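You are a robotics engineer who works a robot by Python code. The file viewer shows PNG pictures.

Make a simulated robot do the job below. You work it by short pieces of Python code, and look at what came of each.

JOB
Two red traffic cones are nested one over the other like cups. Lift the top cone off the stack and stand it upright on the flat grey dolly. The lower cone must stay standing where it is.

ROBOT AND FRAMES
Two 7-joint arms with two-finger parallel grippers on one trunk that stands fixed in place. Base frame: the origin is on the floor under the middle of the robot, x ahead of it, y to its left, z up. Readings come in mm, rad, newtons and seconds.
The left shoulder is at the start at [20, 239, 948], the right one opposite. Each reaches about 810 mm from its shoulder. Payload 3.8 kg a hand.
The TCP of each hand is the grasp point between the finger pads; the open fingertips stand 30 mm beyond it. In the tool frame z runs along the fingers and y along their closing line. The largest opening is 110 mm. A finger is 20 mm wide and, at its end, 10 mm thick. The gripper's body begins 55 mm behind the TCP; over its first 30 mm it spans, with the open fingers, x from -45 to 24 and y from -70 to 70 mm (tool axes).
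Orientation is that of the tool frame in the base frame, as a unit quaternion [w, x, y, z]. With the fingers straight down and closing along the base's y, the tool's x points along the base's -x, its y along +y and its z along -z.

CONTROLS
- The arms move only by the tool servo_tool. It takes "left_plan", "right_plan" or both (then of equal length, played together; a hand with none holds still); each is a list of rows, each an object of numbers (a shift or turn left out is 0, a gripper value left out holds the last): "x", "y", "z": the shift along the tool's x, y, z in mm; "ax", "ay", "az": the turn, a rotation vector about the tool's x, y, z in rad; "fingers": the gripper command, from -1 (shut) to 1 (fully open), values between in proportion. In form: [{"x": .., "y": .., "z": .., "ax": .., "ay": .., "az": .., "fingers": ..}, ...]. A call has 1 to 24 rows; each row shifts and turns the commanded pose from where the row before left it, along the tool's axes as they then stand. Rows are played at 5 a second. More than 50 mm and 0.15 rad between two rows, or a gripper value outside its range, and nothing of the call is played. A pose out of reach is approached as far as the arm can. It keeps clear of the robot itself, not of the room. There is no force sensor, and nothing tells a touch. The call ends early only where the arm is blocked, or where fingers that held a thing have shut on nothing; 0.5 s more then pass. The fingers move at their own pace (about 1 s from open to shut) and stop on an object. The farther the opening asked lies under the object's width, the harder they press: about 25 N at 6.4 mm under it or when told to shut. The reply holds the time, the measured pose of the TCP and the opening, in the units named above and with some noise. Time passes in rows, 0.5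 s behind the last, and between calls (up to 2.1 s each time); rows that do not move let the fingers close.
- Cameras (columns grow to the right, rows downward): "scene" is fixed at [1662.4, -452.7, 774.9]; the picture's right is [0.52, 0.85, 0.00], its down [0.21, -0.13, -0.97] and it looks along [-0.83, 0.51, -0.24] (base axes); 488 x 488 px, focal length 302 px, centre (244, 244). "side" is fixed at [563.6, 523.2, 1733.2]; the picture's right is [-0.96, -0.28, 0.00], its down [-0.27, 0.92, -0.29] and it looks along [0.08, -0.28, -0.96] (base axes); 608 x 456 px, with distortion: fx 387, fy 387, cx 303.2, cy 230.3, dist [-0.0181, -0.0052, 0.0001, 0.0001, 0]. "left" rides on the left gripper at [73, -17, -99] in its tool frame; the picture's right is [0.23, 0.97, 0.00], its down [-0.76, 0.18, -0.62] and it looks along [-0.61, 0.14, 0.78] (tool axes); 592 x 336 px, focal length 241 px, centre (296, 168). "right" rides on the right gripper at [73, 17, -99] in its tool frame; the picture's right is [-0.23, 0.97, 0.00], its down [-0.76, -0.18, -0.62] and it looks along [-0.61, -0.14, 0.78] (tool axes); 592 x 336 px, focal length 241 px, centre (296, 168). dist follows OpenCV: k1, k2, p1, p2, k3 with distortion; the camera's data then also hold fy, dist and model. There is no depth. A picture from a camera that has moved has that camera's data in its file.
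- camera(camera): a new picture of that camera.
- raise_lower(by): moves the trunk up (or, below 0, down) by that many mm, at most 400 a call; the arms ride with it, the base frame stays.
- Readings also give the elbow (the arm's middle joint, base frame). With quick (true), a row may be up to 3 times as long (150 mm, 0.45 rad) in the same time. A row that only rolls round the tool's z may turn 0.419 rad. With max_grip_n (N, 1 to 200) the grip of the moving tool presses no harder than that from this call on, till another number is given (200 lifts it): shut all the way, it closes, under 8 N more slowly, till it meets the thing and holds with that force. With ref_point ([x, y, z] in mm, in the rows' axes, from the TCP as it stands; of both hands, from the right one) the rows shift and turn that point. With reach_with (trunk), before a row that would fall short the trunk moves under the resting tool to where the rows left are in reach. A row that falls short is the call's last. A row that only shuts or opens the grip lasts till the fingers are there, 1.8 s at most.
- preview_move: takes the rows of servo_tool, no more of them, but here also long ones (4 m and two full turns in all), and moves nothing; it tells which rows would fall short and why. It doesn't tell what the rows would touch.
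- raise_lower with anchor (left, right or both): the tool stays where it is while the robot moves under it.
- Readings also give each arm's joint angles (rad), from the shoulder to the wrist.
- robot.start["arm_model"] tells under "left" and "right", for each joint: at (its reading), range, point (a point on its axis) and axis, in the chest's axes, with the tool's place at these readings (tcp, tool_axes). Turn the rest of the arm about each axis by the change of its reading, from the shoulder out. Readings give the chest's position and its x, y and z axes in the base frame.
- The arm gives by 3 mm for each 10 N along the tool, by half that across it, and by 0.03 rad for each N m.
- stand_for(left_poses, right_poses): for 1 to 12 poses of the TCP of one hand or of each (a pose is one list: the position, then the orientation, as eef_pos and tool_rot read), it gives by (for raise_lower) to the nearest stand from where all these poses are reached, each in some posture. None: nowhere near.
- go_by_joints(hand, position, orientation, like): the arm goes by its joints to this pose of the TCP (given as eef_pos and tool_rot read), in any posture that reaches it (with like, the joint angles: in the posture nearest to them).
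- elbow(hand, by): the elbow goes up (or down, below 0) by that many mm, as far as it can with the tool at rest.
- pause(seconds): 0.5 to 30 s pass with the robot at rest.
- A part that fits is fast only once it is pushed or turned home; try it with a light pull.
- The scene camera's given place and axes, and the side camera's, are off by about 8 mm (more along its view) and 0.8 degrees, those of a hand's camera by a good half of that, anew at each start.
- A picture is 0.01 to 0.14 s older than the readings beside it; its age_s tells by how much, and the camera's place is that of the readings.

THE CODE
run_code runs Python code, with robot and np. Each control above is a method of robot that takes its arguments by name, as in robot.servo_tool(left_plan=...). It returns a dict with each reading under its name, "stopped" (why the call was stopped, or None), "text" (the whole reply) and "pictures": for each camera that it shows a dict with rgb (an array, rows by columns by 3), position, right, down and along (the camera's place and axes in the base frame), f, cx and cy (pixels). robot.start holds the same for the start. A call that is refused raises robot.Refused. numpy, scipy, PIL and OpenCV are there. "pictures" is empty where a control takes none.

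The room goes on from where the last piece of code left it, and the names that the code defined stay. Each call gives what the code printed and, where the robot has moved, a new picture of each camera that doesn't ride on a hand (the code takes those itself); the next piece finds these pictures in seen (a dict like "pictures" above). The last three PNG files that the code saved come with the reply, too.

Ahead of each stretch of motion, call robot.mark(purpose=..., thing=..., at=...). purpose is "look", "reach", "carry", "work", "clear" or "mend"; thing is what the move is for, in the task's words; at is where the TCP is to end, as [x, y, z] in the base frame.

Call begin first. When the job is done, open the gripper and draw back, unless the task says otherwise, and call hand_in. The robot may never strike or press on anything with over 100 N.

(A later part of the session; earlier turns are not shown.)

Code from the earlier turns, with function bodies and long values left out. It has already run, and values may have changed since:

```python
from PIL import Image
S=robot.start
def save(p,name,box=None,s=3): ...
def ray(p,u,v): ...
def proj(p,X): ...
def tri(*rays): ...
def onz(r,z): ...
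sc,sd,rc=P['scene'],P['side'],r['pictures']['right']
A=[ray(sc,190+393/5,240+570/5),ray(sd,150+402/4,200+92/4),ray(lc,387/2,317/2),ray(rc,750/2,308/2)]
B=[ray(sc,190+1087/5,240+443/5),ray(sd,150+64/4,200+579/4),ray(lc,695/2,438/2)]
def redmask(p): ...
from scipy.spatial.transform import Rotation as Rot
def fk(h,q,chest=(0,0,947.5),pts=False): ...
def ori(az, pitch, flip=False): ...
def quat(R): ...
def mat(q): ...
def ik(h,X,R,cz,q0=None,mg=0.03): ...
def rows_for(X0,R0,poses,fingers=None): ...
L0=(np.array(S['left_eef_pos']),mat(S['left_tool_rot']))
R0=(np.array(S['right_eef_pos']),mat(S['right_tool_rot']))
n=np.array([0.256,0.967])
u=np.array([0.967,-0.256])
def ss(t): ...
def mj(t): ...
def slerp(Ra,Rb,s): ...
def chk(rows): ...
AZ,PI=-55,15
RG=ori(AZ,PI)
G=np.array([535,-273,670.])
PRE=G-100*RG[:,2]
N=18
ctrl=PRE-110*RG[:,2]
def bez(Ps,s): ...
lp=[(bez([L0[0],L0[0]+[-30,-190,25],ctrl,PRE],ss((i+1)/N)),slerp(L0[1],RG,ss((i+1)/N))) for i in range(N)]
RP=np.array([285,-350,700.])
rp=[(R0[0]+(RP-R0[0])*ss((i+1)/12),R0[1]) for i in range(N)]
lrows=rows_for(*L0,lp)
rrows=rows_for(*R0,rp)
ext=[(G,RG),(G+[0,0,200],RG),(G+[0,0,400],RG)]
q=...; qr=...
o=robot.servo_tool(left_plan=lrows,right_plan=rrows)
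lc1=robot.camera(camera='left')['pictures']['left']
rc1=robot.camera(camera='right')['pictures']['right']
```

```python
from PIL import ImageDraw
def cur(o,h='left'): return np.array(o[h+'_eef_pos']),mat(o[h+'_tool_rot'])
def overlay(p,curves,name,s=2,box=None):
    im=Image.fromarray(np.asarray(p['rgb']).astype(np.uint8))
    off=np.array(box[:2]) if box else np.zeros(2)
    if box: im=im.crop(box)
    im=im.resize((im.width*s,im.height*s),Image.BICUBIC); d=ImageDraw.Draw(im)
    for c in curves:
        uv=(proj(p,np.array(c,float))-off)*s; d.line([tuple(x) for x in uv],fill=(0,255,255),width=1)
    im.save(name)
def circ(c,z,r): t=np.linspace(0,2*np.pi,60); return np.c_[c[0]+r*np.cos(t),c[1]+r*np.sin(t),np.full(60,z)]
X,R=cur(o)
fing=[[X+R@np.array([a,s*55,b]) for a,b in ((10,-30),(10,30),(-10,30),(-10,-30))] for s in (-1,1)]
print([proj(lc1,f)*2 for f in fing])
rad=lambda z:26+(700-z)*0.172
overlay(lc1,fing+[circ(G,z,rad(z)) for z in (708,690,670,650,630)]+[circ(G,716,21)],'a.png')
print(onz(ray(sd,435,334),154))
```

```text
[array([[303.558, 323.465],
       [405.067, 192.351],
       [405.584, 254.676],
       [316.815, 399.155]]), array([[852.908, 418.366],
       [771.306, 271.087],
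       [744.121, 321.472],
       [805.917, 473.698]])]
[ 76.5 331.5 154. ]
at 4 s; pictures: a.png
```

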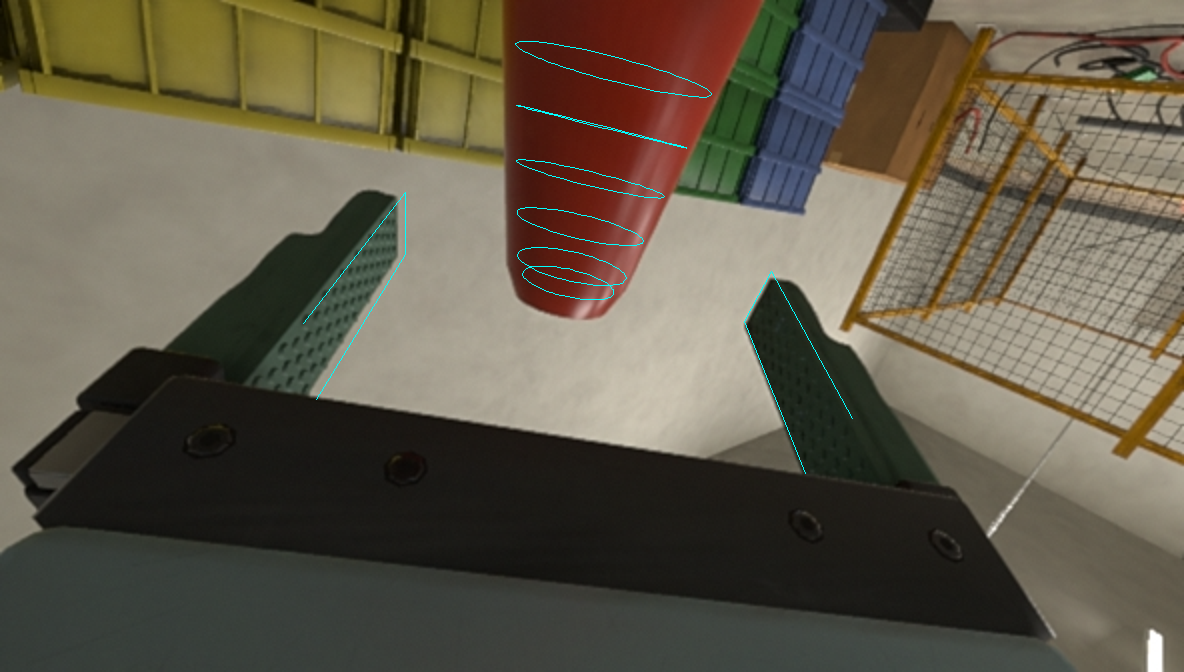

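```python
Xr,Rr=cur(o,'right')
fr=[[Xr+Rr@np.array([a,s*55,b]) for a,b in ((10,-30),(10,30),(-10,30),(-10,-30))] for s in (-1,1)]
cs=[circ(G,716,21),circ(G,670,rad(670))]
overlay(seen['side'],fing+fr+cs,'a.png',8,(350,70,490,170))
overlay(seen['scene'],fing+fr+cs,'b.png',8,(50,150,190,230))
base_sc,base_sd=seen['scene'],seen['side']
```

```text
at 4 s; pictures: a.png, b.png
```

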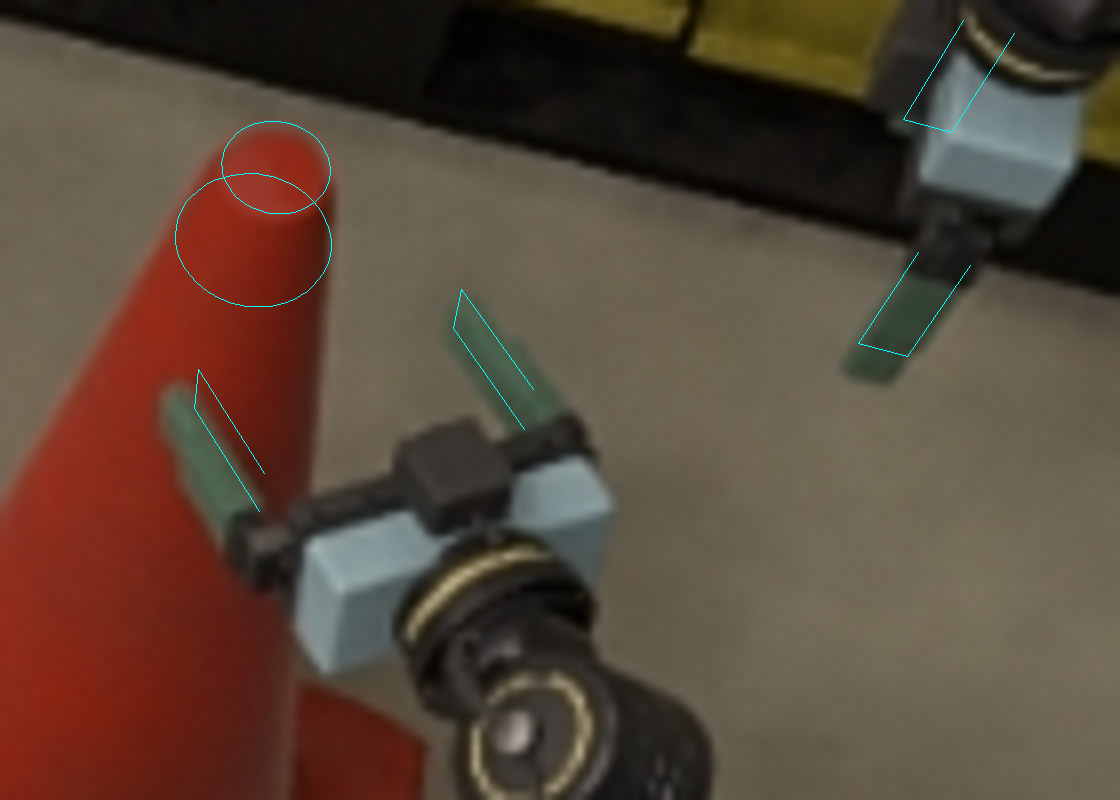

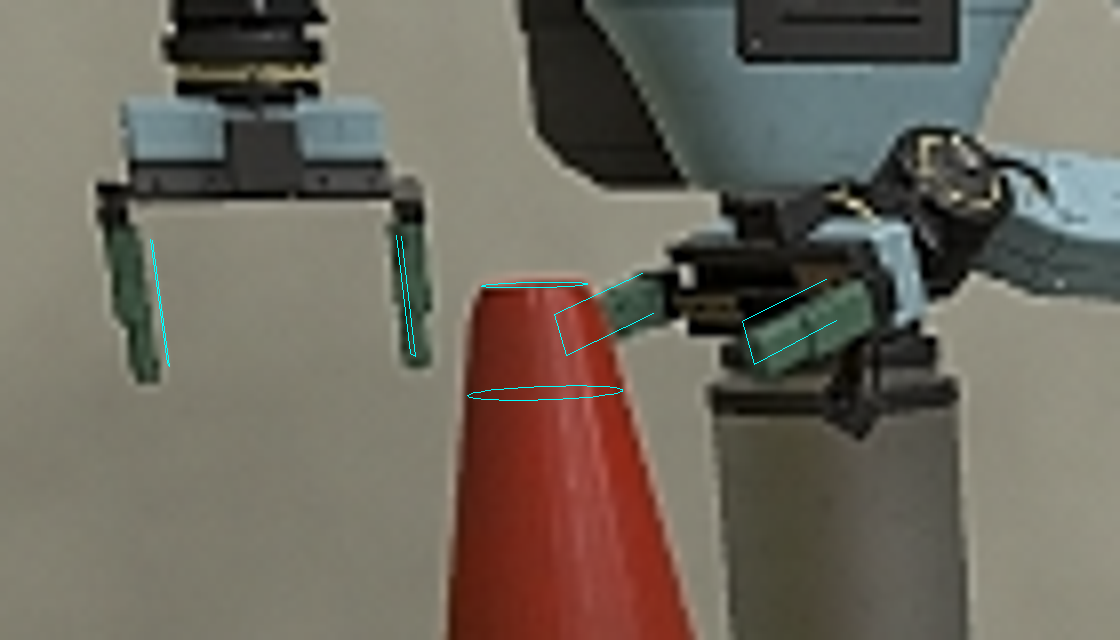

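```python
G=np.array([534.5,-272.5,673.])
cmd=(PRE,RG)
n_=7
ps=[(PRE+(G-PRE)*ss((i+1)/n_),RG) for i in range(n_)]
rows=rows_for(*cmd,ps)+[dict(fingers=-1)]
print(robot.preview_move(left_plan=rows)['text'])
robot.mark(purpose='reach',thing='top cone',at=[float(v) for v in G])
o=robot.servo_tool(left_plan=rows); print(o['text']); cmd=(G,RG)
lc2=robot.camera(camera='left')['pictures']['left']; save(lc2,'a.png',None,2)
rc2=robot.camera(camera='right')['pictures']['right']; save(rc2,'b.png',(250,0,450,200),4)
```

```text
every row is in reach
clock: 7.0
left_eef_pos: [535.4, -272.4, 673.4]
left_tool_rot: [0.541, 0.364, 0.704, -0.281]
left_width: 68.9
left_joint angles: [0.953, -0.274, -1.335, 0.829, 0.162, -0.18, 0.73]
left_elbow: [271.9, 123.8, 779.4]
right_eef_pos: [283.2, -350.2, 699.3]
right_tool_rot: [0.001, 0.001, 1.0, 0.0]
right_width: 109.9
right_joint angles: [0.974, 1.489, -1.18, 2.361, -1.749, 1.459, -2.265]
right_elbow: [69.2, -557.9, 929.6]
left joints allow a turn about the tool's z of: [5.76, -0.698]
trunk travel left (down, up): [-45.0, 525.0]
chest position: [0.2, 0.3, 947.4]
chest axes: [[1.0, 0.0, 0.0002], [0.0, 1.0, 0.0001], [-0.0002, -0.0001, 1.0]]
at 7 s; pictures: scene, side, a.png, b.png
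```

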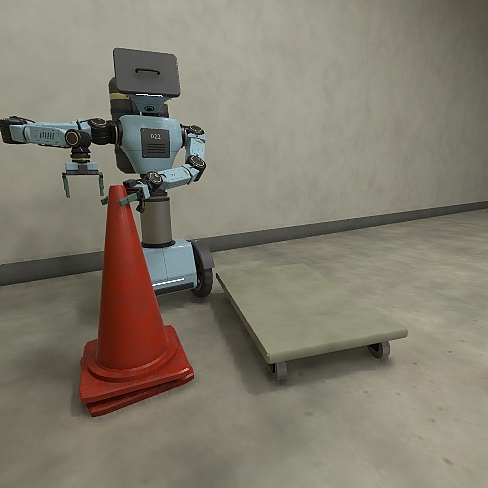

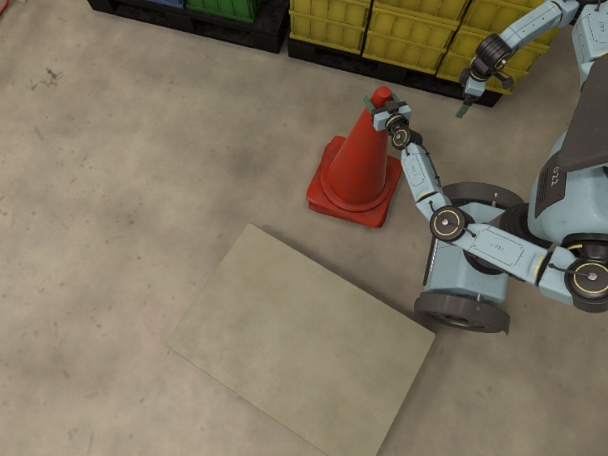

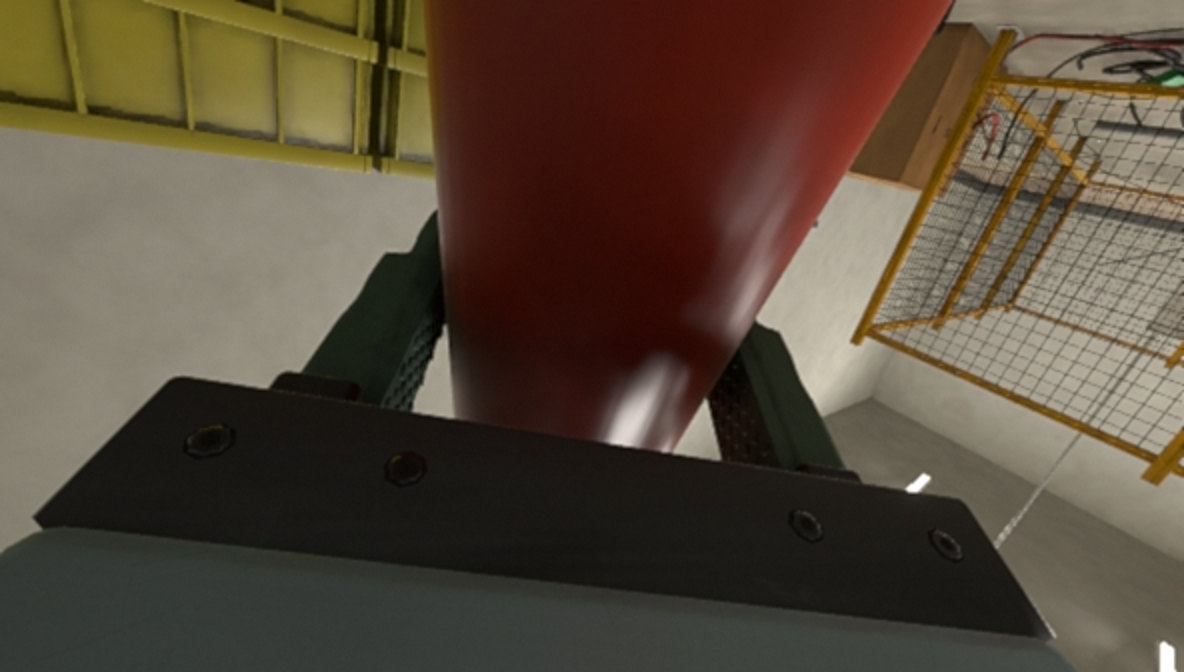

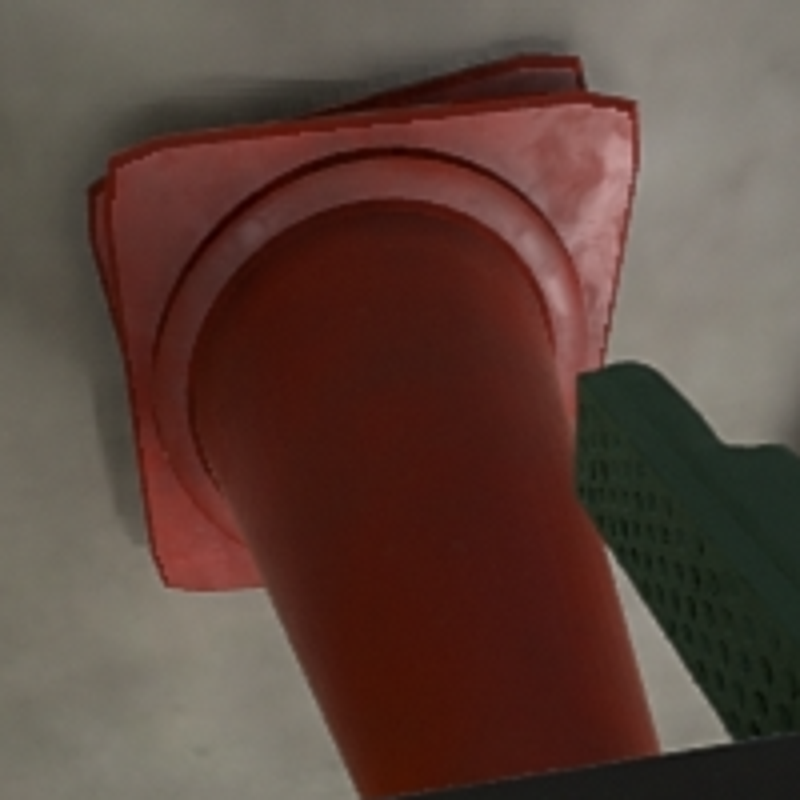

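```python
T=np.array([572,497,791.])
robot.mark(purpose='carry',thing='top cone',at=[float(v) for v in T])
n_=6
ps=[(G+np.array([0,0,50])*ss((i+1)/n_),RG) for i in range(n_)]
o=robot.servo_tool(left_plan=rows_for(*cmd,ps)); print(o['text']); cmd=ps[-1]
lc3=robot.camera(camera='left')['pictures']['left']; save(lc3,'a.png',None,2)
s3=robot.camera(camera='scene')['pictures']['scene']; save(s3,'b.png',(60,150,240,430),4)
```

```text
clock: 8.5
left_eef_pos: [535.5, -271.9, 723.7]
left_tool_rot: [0.541, 0.363, 0.705, -0.279]
left_width: 68.9
left_joint angles: [1.052, -0.215, -1.381, 0.995, 0.227, -0.309, 0.792]
left_elbow: [289.5, 140.3, 798.7]
right_eef_pos: [283.7, -350.3, 699.1]
right_tool_rot: [0.0, 0.001, 1.0, 0.001]
right_width: 109.9
right_joint angles: [0.976, 1.489, -1.18, 2.363, -1.749, 1.461, -2.265]
right_elbow: [69.2, -557.9, 929.6]
left joints allow a turn about the tool's z of: [5.76, -1.047]
trunk travel left (down, up): [-45.0, 525.0]
chest position: [-0.0, -0.6, 948.3]
chest axes: [[1.0, 0.0, -0.0007], [0.0, 1.0, 0.0003], [0.0007, -0.0003, 1.0]]
at 9 s; pictures: scene, side, a.png, b.png
```

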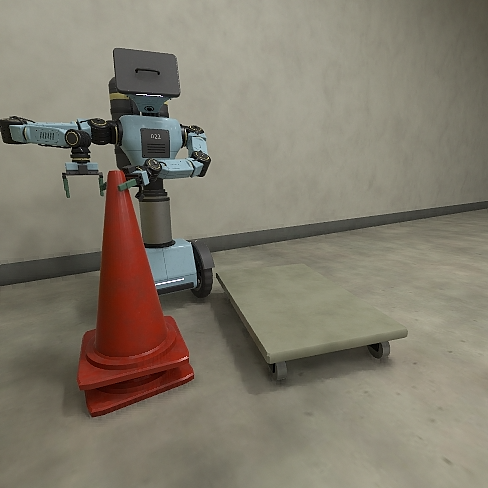

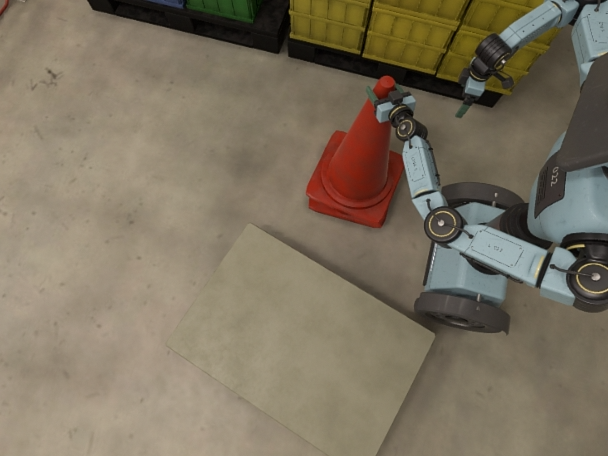

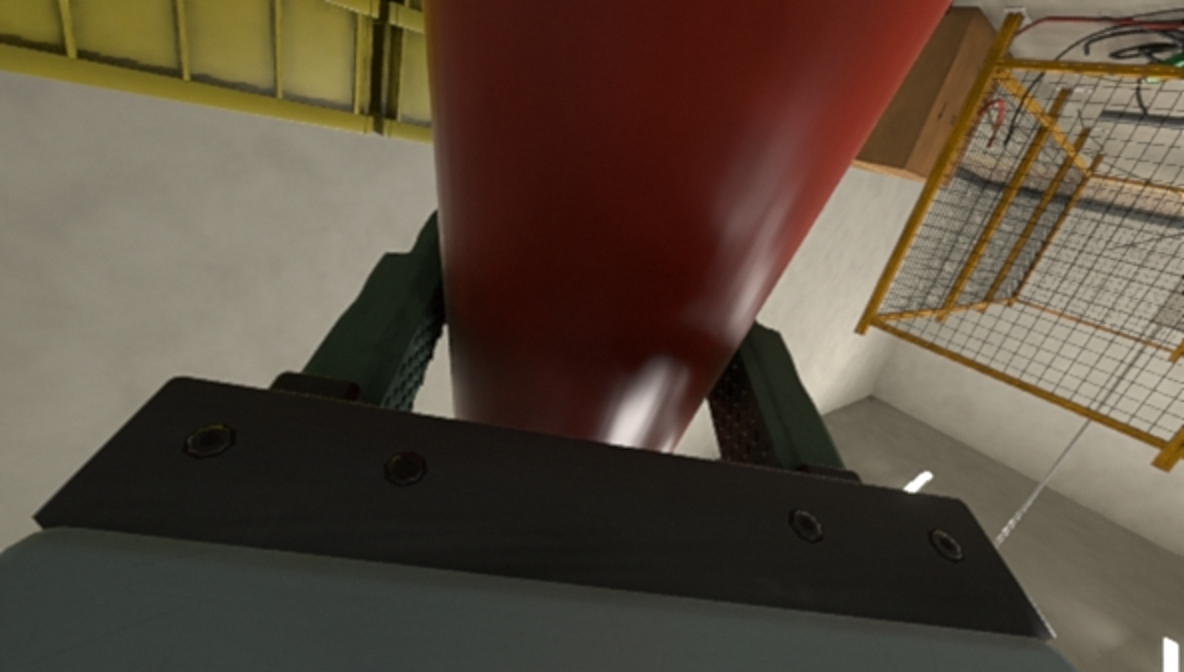

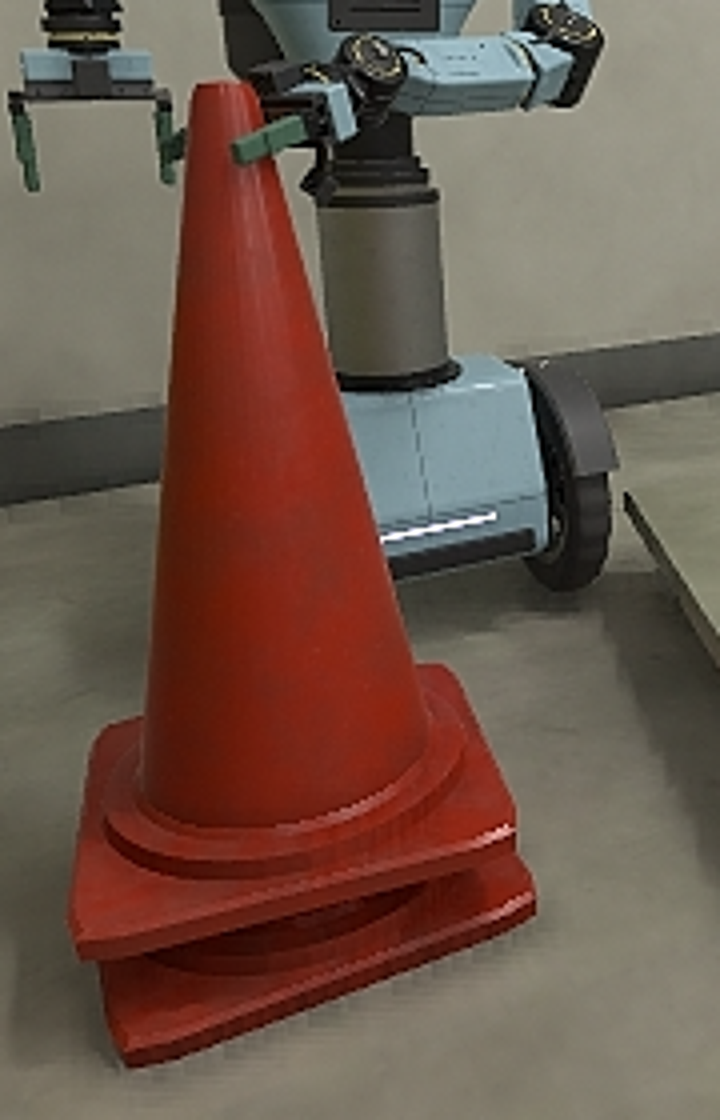

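```python
ZT=1373.
def carry_pose(s,z):
    sh=np.array([20,239.]); a=G[:2]-sh; b=T[:2]-sh
    th=np.arctan2(a[1],a[0])*(1-s)+np.arctan2(b[1],b[0])*s
    xy=bez([G[:2],(G[:2]+T[:2])/2+[70,0],T[:2]],s)
    return np.r_[xy,z],ori(AZ+80*s,PI)
for up in (250,270,300):
    ps=[(np.r_[G[:2],z-up],RG) for z in (1150,1280,ZT)]+[carry_pose(s,ZT-up) for s in np.linspace(0.125,1,8)]+[carry_pose(1,z-up) for z in (1200,1000,850,775)]
    ps.append((ps[-1][0]-120*ps[-1][1][:,2]+[0,0,16],ps[-1][1]))
    print(up,robot.preview_move(left_plan=rows_for(*cmd,ps))['text'])
    if up==270:
        q=np.array(o['left_joint angles'])
        for X,R in ps:
            q,e=ik('left',X,R,947,q); print(X.round(),q,round(e,1),fk('left',q,pts=True)[2][3].round())
```

```text
250 every row is in reach
270 every row is in reach
[ 534. -272.  880.] [ 1.341 -0.174 -1.311  1.195  0.582 -0.566  0.677] 0.0 [326. 155. 884.]
[ 534. -272. 1010.] [ 1.587 -0.217 -1.19   1.118  0.87  -0.698  0.528] 0.0 [329. 142. 963.]
[ 534. -272. 1103.] [ 1.771 -0.298 -1.063  0.91   1.072 -0.776  0.343] 0.0 [ 312.  119. 1021.]
[ 554. -176. 1103.] [ 1.714 -0.042 -1.072  1.26   0.884 -0.939  0.602] 0.0 [ 336.  199. 1007.]
[ 570.  -80. 1103.] [ 1.684  0.17  -1.057  1.482  0.801 -1.078  0.728] 0.0 [338. 268. 998.]
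[ 581.   16. 1103.] [ 1.663  0.364 -1.034  1.632  0.762 -1.188  0.795] 0.0 [328. 330. 991.]
[ 588.  112. 1103.] [ 1.647  0.545 -1.009  1.725  0.741 -1.266  0.825] 0.0 [307. 384. 985.]
[ 591.  208. 1103.] [ 1.633  0.714 -0.985  1.769  0.726 -1.312  0.829] 0.0 [278. 431. 980.]
[ 589.  305. 1103.] [ 1.62   0.867 -0.966  1.765  0.708 -1.33   0.816] 0.0 [246. 469. 975.]
[ 583.  401. 1103.] [ 1.609  0.996 -0.952  1.712  0.68  -1.323  0.788] 0.0 [215. 496. 972.]
[ 572.  497. 1103.] [ 1.606  1.095 -0.947  1.61   0.641 -1.293  0.751] 0.0 [188. 514. 971.]
[572. 497. 930.] [ 1.243  1.273 -1.075  1.822  0.383 -1.055  1.173] 0.0 [138. 539. 922.]
[572. 497. 730.] [ 0.855  1.184 -1.176  1.682 -0.147 -0.886  1.675] 0.0 [138. 527. 860.]
[572. 497. 580.] [ 0.67   0.942 -1.222  1.289 -0.557 -0.775  2.05 ] 0.0 [160. 483. 787.]
[572. 497. 505.] [ 0.637  0.753 -1.263  0.942 -0.805 -0.698  2.325] 0.0 [178. 439. 748.]
[467. 448. 552.] [ 0.478  1.06  -1.292  1.651 -0.651 -1.088  2.141] 0.0 [111. 506. 789.]
300 every row is in reach
at 9 s; pictures: scene, side
```

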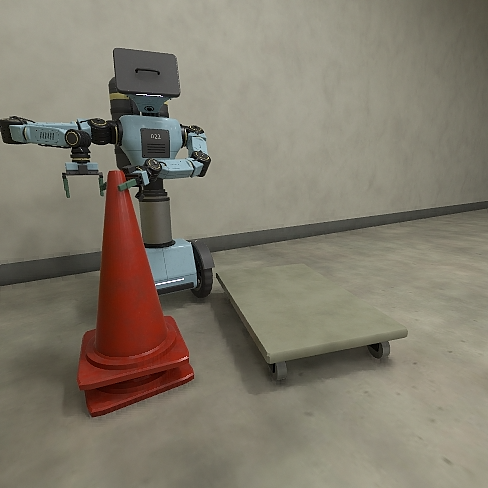

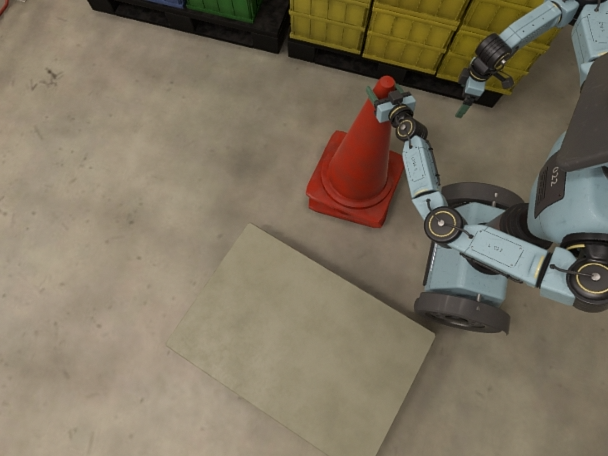

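```python
robot.mark(purpose='carry',thing='top cone',at=[float(v) for v in T])
o=robot.raise_lower(by=270); print(o['stopped'],o['left_eef_pos'],o['left_width'],o['chest position'])
assert o['stopped'] is None and o['left_width']>66
z0=o['left_eef_pos'][2]; cmd=(np.r_[G[:2],z0],RG)
n_=14
ps=[(np.r_[G[:2],z0+(ZT-z0)*ss((i+1)/n_)],RG) for i in range(n_)]
o=robot.servo_tool(left_plan=rows_for(*cmd,ps)); print(o['text']); cmd=ps[-1]
s4=robot.camera(camera='scene')['pictures']['scene']; save(s4,'a.png',(0,0,240,430),3)
rc4=robot.camera(camera='right')['pictures']['right']; save(rc4,'b.png',None,2)
```

```text
None [535.7, -272.2, 992.9] 68.8 [-0.4, -0.1, 1218.3]
clock: 16.3
left_eef_pos: [534.9, -274.0, 1374.3]
left_tool_rot: [0.542, 0.365, 0.704, -0.28]
left_width: 68.7
left_joint angles: [1.843, -0.271, -1.203, 0.906, 1.185, -0.703, 0.4]
left_elbow: [309.2, 126.3, 1311.2]
right_eef_pos: [282.3, -351.2, 969.3]
right_tool_rot: [0.0, 0.001, 1.0, 0.001]
right_width: 109.9
right_joint angles: [0.941, 1.489, -1.145, 2.363, -1.749, 1.464, -2.265]
right_elbow: [69.7, -559.2, 1196.5]
left joints allow a turn about the tool's z of: [3.491, -2.793]
trunk travel left (down, up): [-315.0, 255.0]
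chest position: [-0.4, -0.2, 1218.1]
chest axes: [[1.0, 0.0, -0.0006], [0.0, 1.0, 0.0003], [0.0006, -0.0003, 1.0]]
at 16 s; pictures: scene, side, a.png, b.png
```

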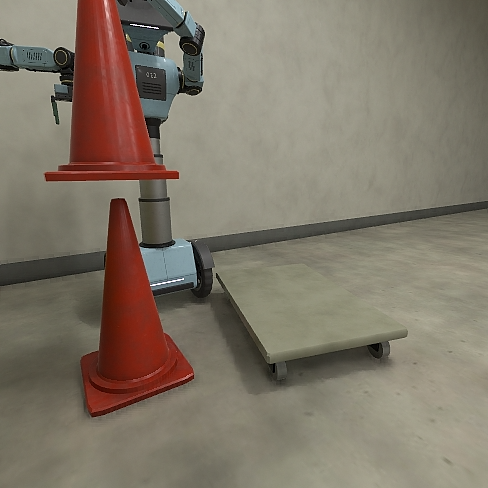

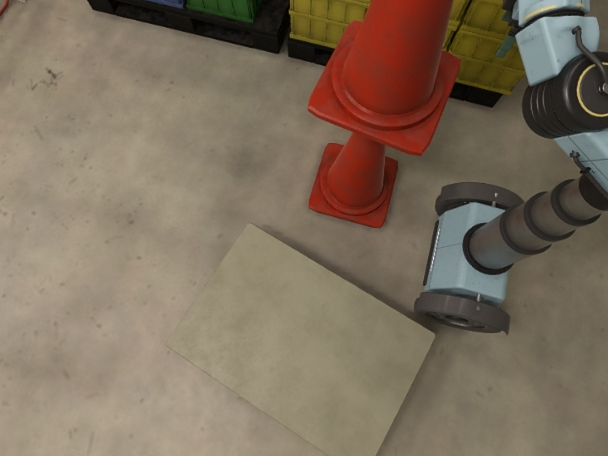

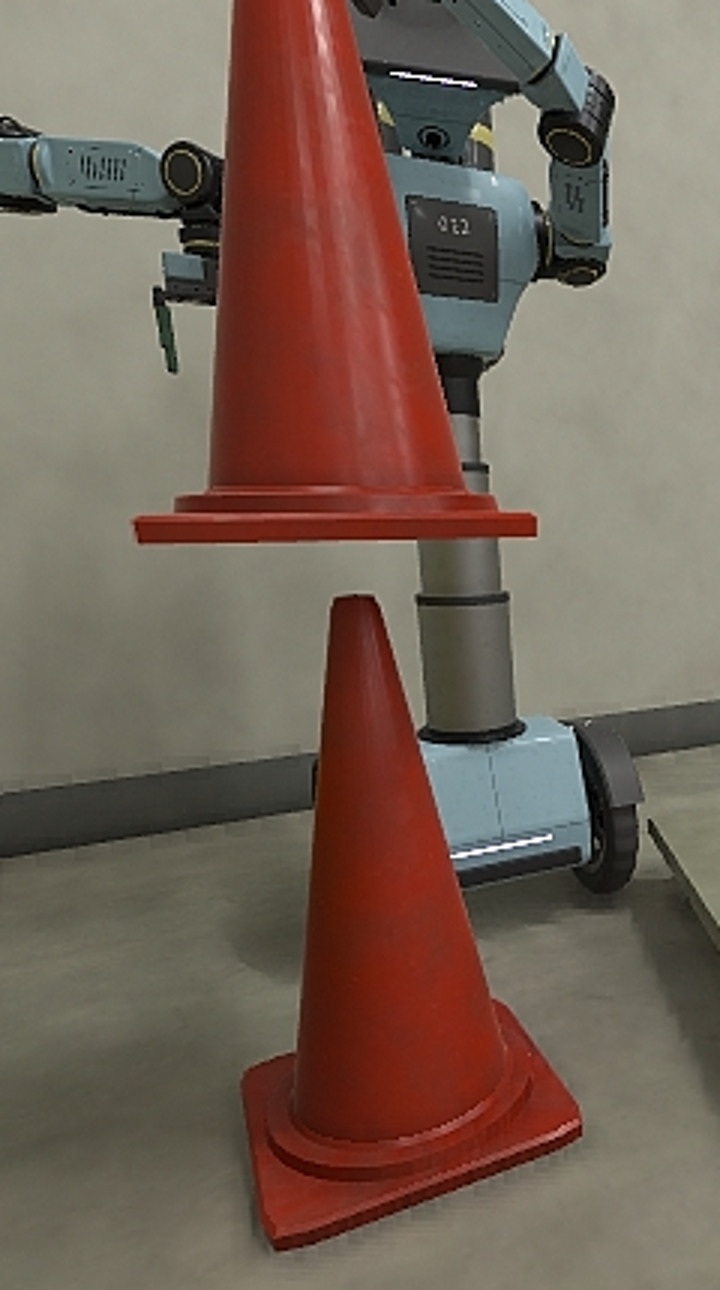

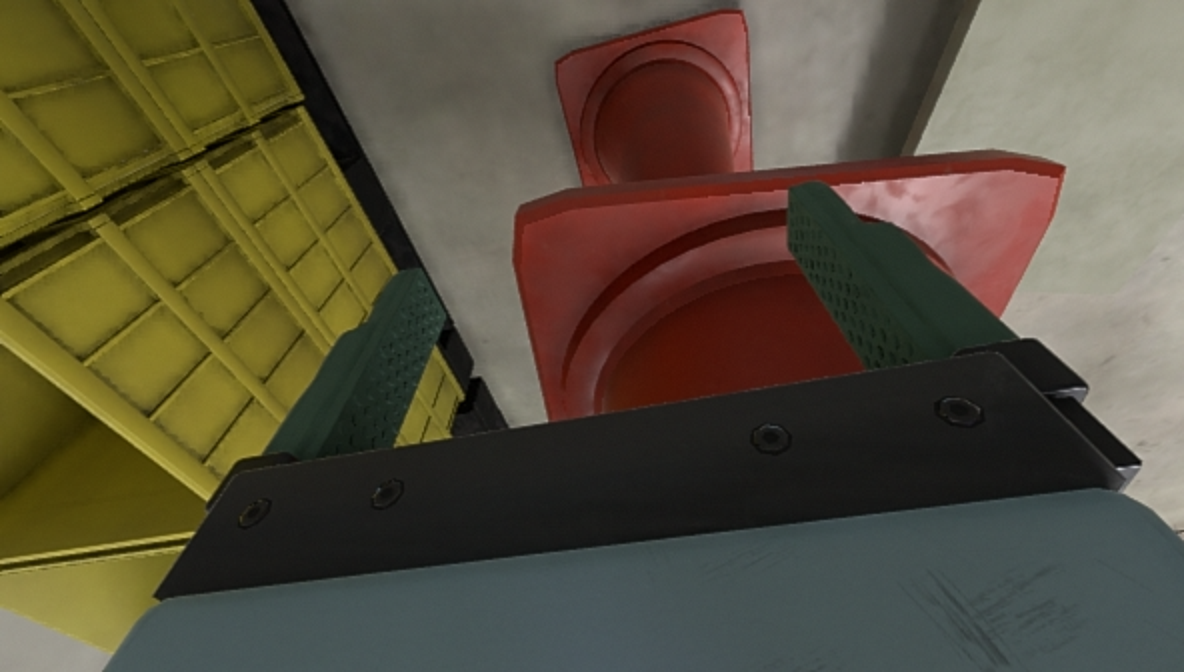

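```python
e1=onz(ray(sd,325,116),765);e2=onz(ray(sd,405,148),765); print('base yaw',np.degrees(np.arctan2(*(e1-e2)[[1,0]])))
def trap(N,na):
    t=np.linspace(0,N,N*50+1); v=np.minimum(1,np.minimum(t,N-t)/na); s=np.r_[0,np.cumsum((v[1:]+v[:-1])/2)]; return (s/s[-1])[50::50]
sv=trap(24,7.2)
ps=[carry_pose(s,ZT-180*ss((i+1-14)/10)) for i,s in enumerate(sv)]
rows=rows_for(*cmd,ps); print(chk(rows))
z1=ZT-180; ZH=815
ps2=[carry_pose(1,z1+(ZH-z1)*ss((i+1)/13)) for i in range(13)]
rows2=rows_for(*ps[-1],ps2); print(chk(rows2))
t=robot.preview_move(left_plan=rows)['text']; print(t)
t2=robot.preview_move(left_plan=rows_for(*cmd,ps[1::2]+ps2[::3]+[carry_pose(1,770)]))['text']; print(t2)
assert 'every row' in t and 'every row' in t2 and chk(rows)[0]<50 and chk(rows2)[0]<50
robot.mark(purpose='carry',thing='top cone',at=[572.,497.,783.])
o=robot.servo_tool(left_plan=rows); cmd=ps[-1]; print(o['stopped'],o['left_eef_pos'],o['left_width'])
assert o['stopped'] is None and o['left_width']>66 and np.linalg.norm(np.array(o['left_eef_pos'])-cmd[0])<10
o=robot.servo_tool(left_plan=rows2); cmd=ps2[-1]; print(o['text'])
s5=robot.camera(camera='scene')['pictures']['scene']; save(s5,'a.png',(190,120,430,400),4)
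d5=robot.camera(camera='side')['pictures']['side']; save(d5,'b.png',(150,200,450,456),3)
lc5=robot.camera(camera='left')['pictures']['left']; save(lc5,'c.png',None,2)
```

```text
base yaw -8.434688166017564
(np.float64(49.977017470101075), np.float64(0.0831109167616348))
(np.float64(43.52935821574874), np.float64(0.0))
every row is in reach
every row is in reach
None [570.6, 499.9, 1195.0] 68.4
clock: 25.8
left_eef_pos: [571.6, 496.7, 815.1]
left_tool_rot: [0.593, -0.174, 0.774, 0.134]
left_width: 68.3
left_joint angles: [0.827, 0.881, -1.567, 1.152, -0.574, -0.824, 2.302]
left_elbow: [190.1, 470.5, 1060.6]
right_eef_pos: [283.4, -349.3, 970.1]
right_tool_rot: [0.0, 0.001, 1.0, 0.0]
right_width: 109.9
right_joint angles: [0.941, 1.489, -1.145, 2.363, -1.751, 1.463, -2.265]
right_elbow: [69.7, -559.2, 1196.5]
left joints allow a turn about the tool's z of: [5.76, -5.585]
trunk travel left (down, up): [-315.0, 255.0]
chest position: [1.6, 0.6, 1218.2]
chest axes: [[1.0, 0.0, -0.0007], [0.0, 1.0, -0.0006], [0.0007, 0.0006, 1.0]]
at 26 s; pictures: scene, side, a.png, b.png, c.png
```

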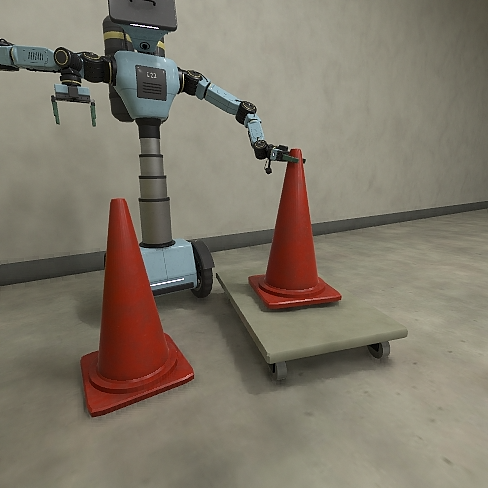

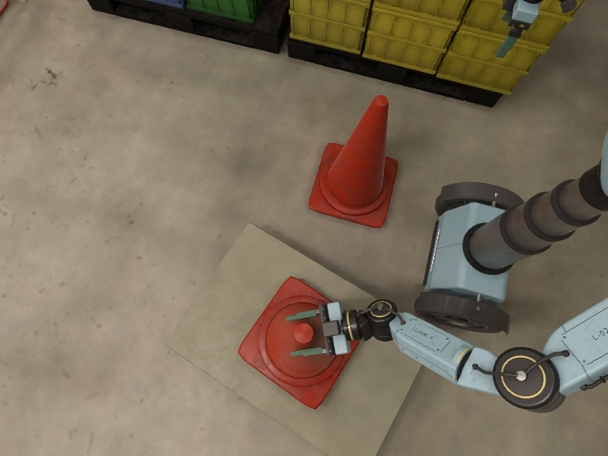

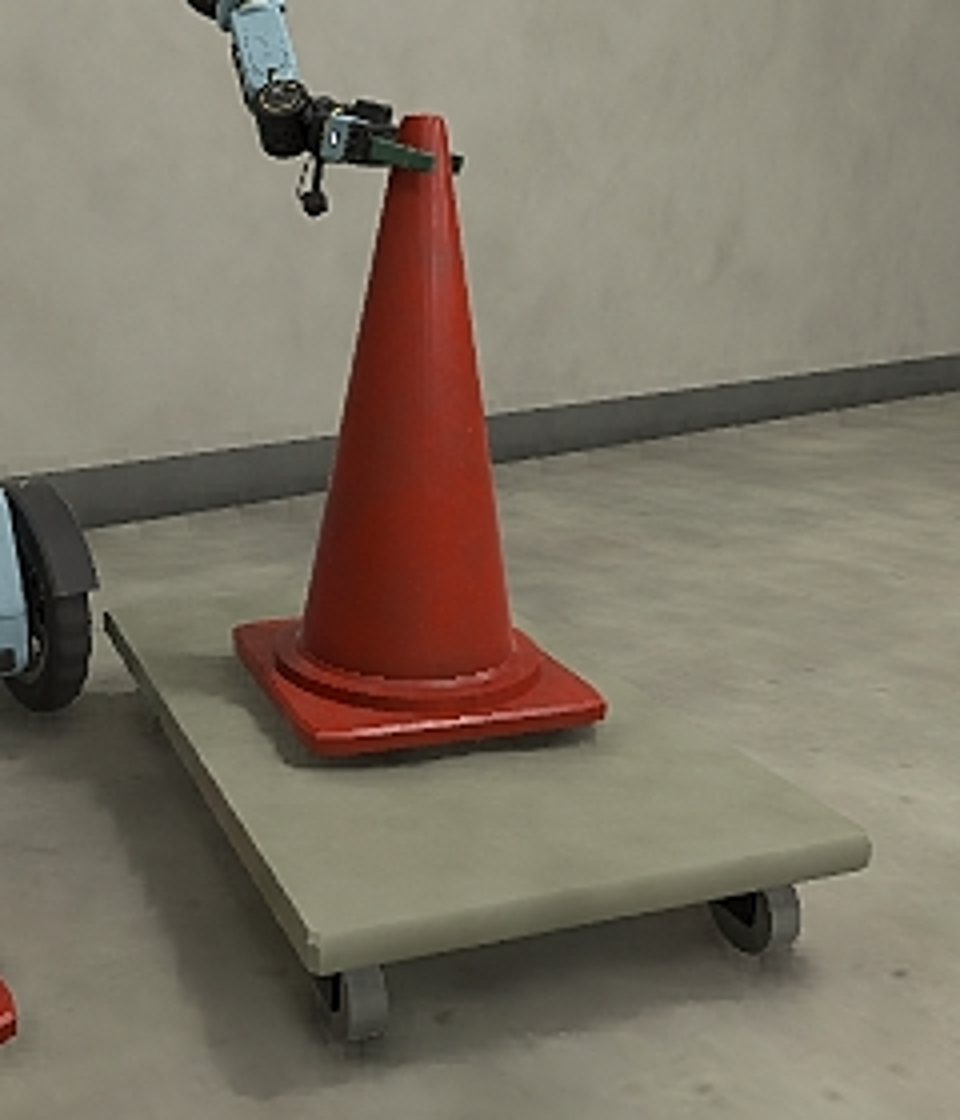

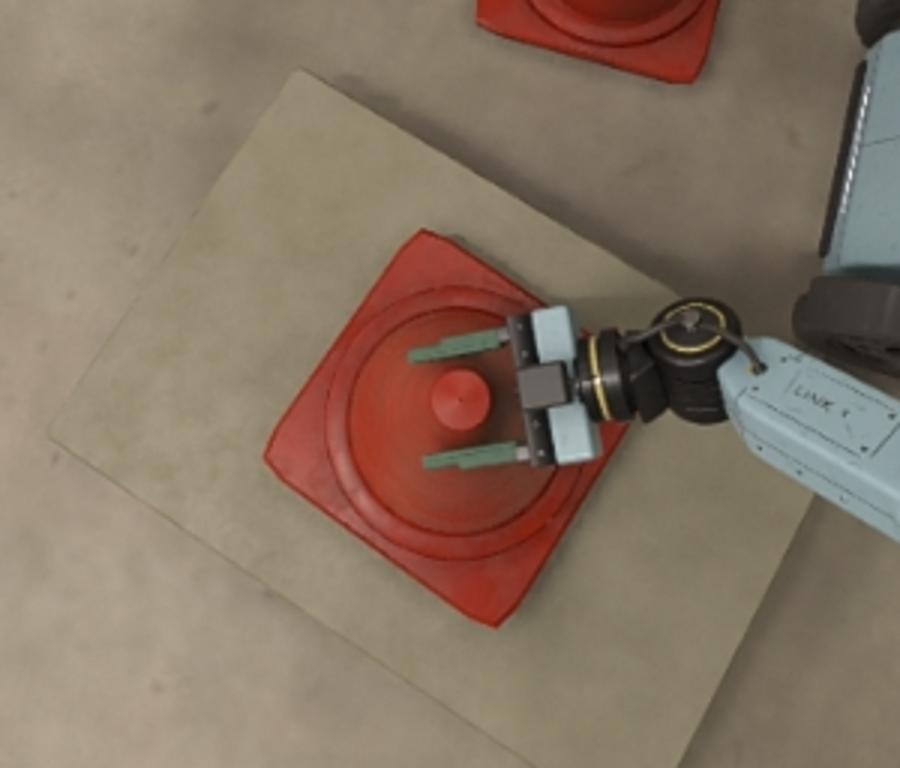

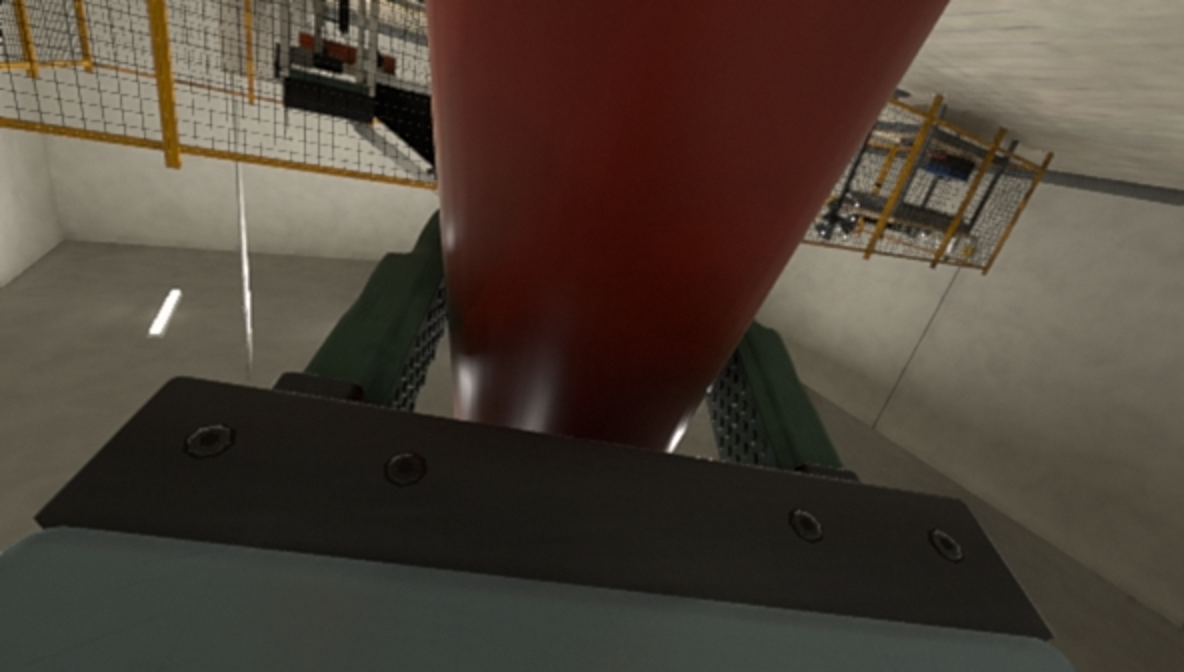

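```python
print('base bottom corners',tri(ray(sc,190+319/4,120+755/4),ray(sd,150+422/3,200+229/3)),tri(ray(sc,190+606/4,120+718/4),ray(sd,150+263/3,200+458/3)))
print('deck',tri(*A[:2]),tri(*B[:2]),tri(ray(sc,190+134/5,240+162/5),ray(sd,435,334)))
print('lower cone floor corners',tri(ray(sc,60+668/5,160+1100/5),ray(sd,280+176/6,70+828/6)))
print('lower tip',tri(ray(sc,354/3,596/3),ray(sd,381.5,101.5)),'held tip',tri(ray(sc,190+422/4,120+116/4),ray(sd,150+460/3,200+399/3)))
```

```text
base bottom corners (array([689.2, 275.5, 179.2]), [0.1, 0.1]) (array([795.4, 613. , 183.7]), [3.4, 3.4])
deck (array([923.8,  99.2, 153. ]), [0.3, 0.3]) (array([1080. ,  667.7,  156.6]), [2.0, 2.0]) (array([ 73.6, 328.5, 150.3]), [3.1, 3.1])
lower cone floor corners (array([714.2, -96.7, -11.6]), [0.6, 0.6])
lower tip (array([ 533.7, -271.1,  669.6]), [3.0, 3.0]) held tip (array([569.4, 493.3, 857.6]), [3.1, 3.1])
at 26 s; pictures: none, as the robot has not moved
```

```python
robot.mark(purpose='carry',thing='top cone',at=[572.,497.,785.])
ps=[carry_pose(1,z) for z in (812,806,799,793,789,786.5,785)]
o=robot.servo_tool(left_plan=rows_for(*cmd,ps)); cmd=ps[-1]; print(o['text'])
s6=robot.camera(camera='scene')['pictures']['scene']; save(s6,'a.png',(190,120,430,400),4)
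lc6=robot.camera(camera='left')['pictures']['left']; save(lc6,'c.png',None,2)
```

```text
clock: 27.4
left_eef_pos: [571.7, 496.8, 791.6]
left_tool_rot: [0.596, -0.174, 0.773, 0.131]
left_width: 68.3
left_joint angles: [0.785, 0.81, -1.555, 1.021, -0.649, -0.794, 2.389]
left_elbow: [194.2, 451.2, 1046.2]
right_eef_pos: [281.2, -350.6, 969.4]
right_tool_rot: [0.001, 0.001, 1.0, 0.001]
right_width: 109.9
right_joint angles: [0.941, 1.489, -1.145, 2.363, -1.751, 1.463, -2.265]
right_elbow: [69.7, -559.2, 1196.5]
left joints allow a turn about the tool's z of: [5.76, -0.698]
trunk travel left (down, up): [-315.0, 255.0]
chest position: [-1.1, 0.6, 1219.5]
chest axes: [[1.0, 0.0, 0.0005], [0.0, 1.0, 0.0002], [-0.0005, -0.0002, 1.0]]
at 27 s; pictures: scene, side, a.png, c.png
```

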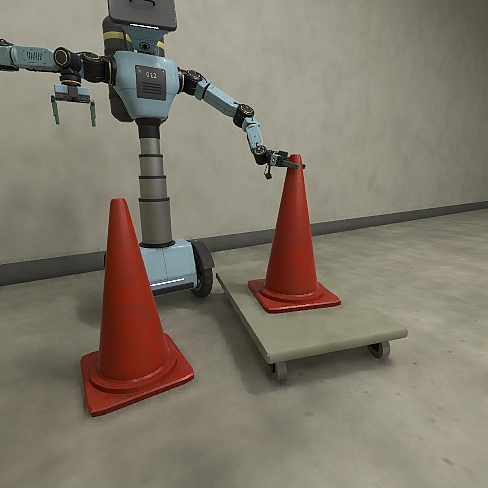

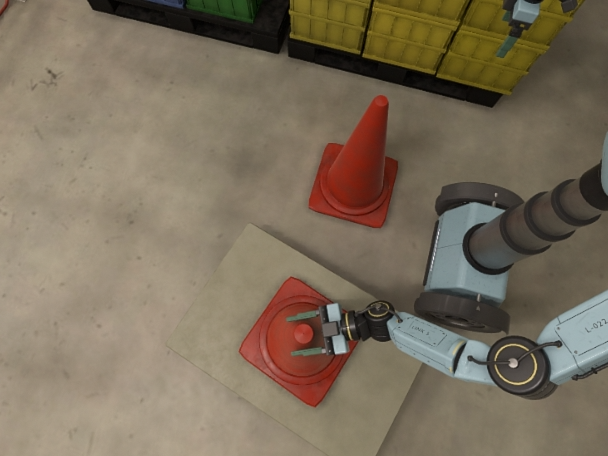

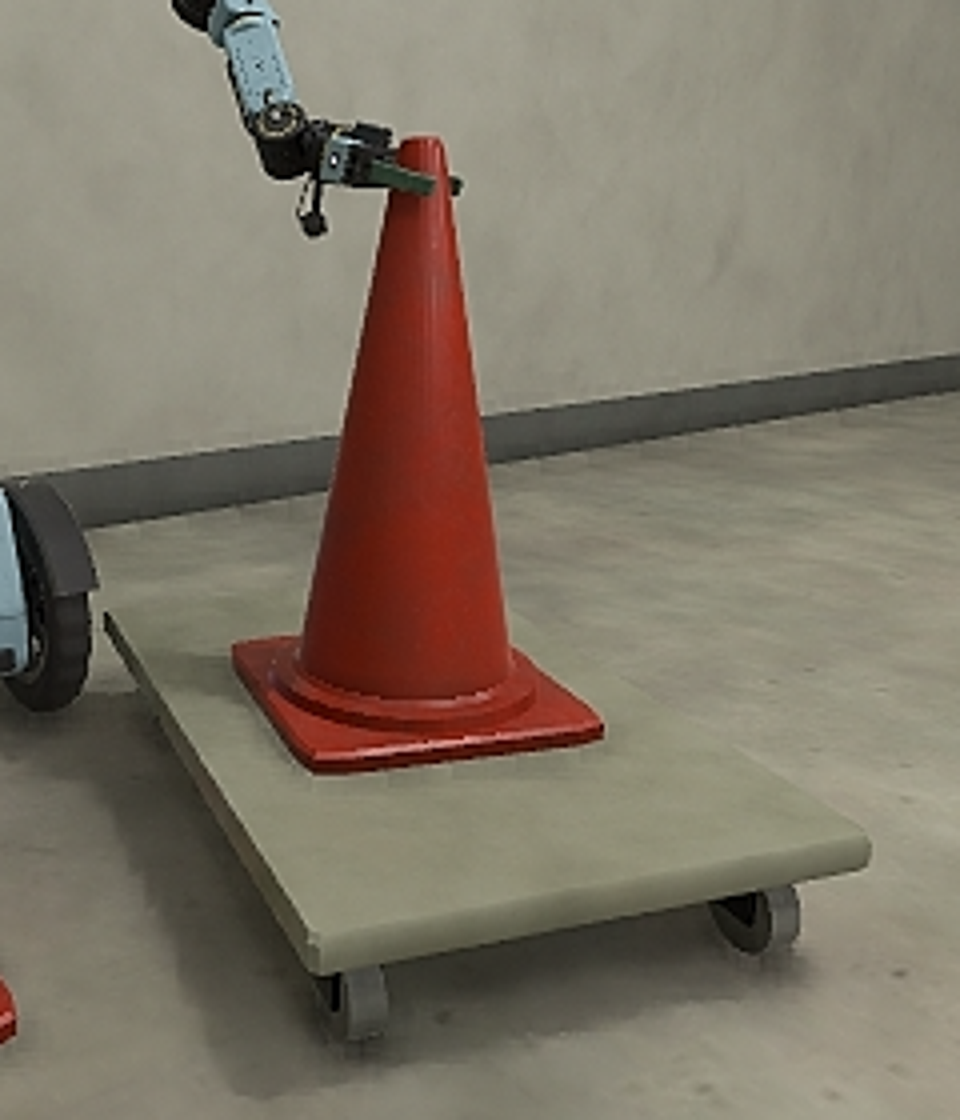

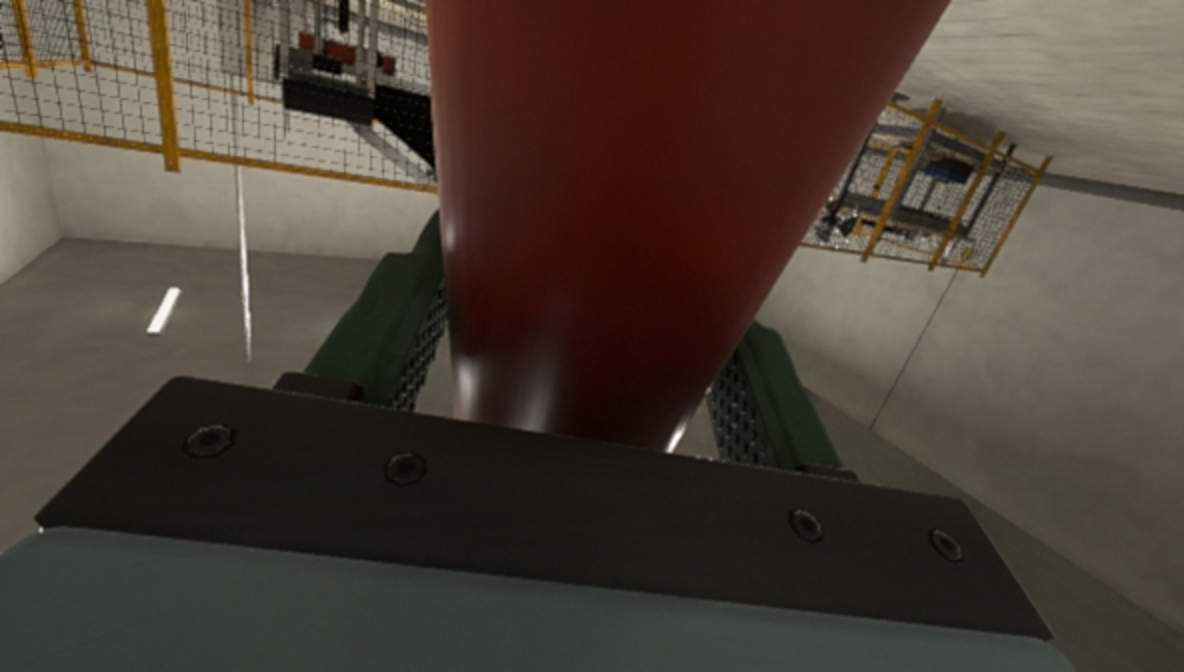

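```python
E=cmd[0]-150*cmd[1][:,2]+np.array([0,0,40])
n_=8
ps=[(cmd[0]+(E-cmd[0])*ss((i+1)/n_),cmd[1]) for i in range(n_)]
rows=[dict(fingers=1)]+rows_for(*cmd,ps)
t=robot.preview_move(left_plan=rows)['text']; print(t); assert 'every row' in t
robot.mark(purpose='clear',thing='top cone',at=[float(v) for v in E])
o=robot.servo_tool(left_plan=rows); print(o['text'])
s7=robot.camera(camera='scene')['pictures']['scene']; d7=robot.camera(camera='side')['pictures']['side']
save(s7,'a.png',(60,110,430,430),3)
for nm,p,q in (('b.png',s7,base_sc),('c.png',d7,base_sd)):
    df=np.clip(np.abs(np.asarray(p['rgb']).astype(int)-np.asarray(q['rgb']).astype(int))*4,0,255); save({'rgb':df},nm,None,1.5)
```

```text
every row is in reach
clock: 30.7
left_eef_pos: [441.4, 436.9, 865.5]
left_tool_rot: [0.594, -0.172, 0.775, 0.132]
left_width: 109.6
left_joint angles: [0.703, 1.183, -1.58, 1.881, -0.557, -1.248, 2.155]
left_elbow: [113.3, 527.6, 1102.5]
right_eef_pos: [281.6, -350.3, 969.4]
right_tool_rot: [0.001, 0.001, 1.0, 0.0]
right_width: 109.9
right_joint angles: [0.939, 1.487, -1.147, 2.363, -1.752, 1.461, -2.265]
right_elbow: [71.2, -556.4, 1195.9]
left joints allow a turn about the tool's z of: [5.411, -0.873]
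trunk travel left (down, up): [-315.0, 255.0]
chest position: [-0.9, -0.4, 1219.6]
chest axes: [[1.0, 0.0, 0.0], [0.0, 1.0, 0.0], [0.0, 0.0, 1.0]]
at 31 s; pictures: scene, side, a.png, b.png, c.png
```

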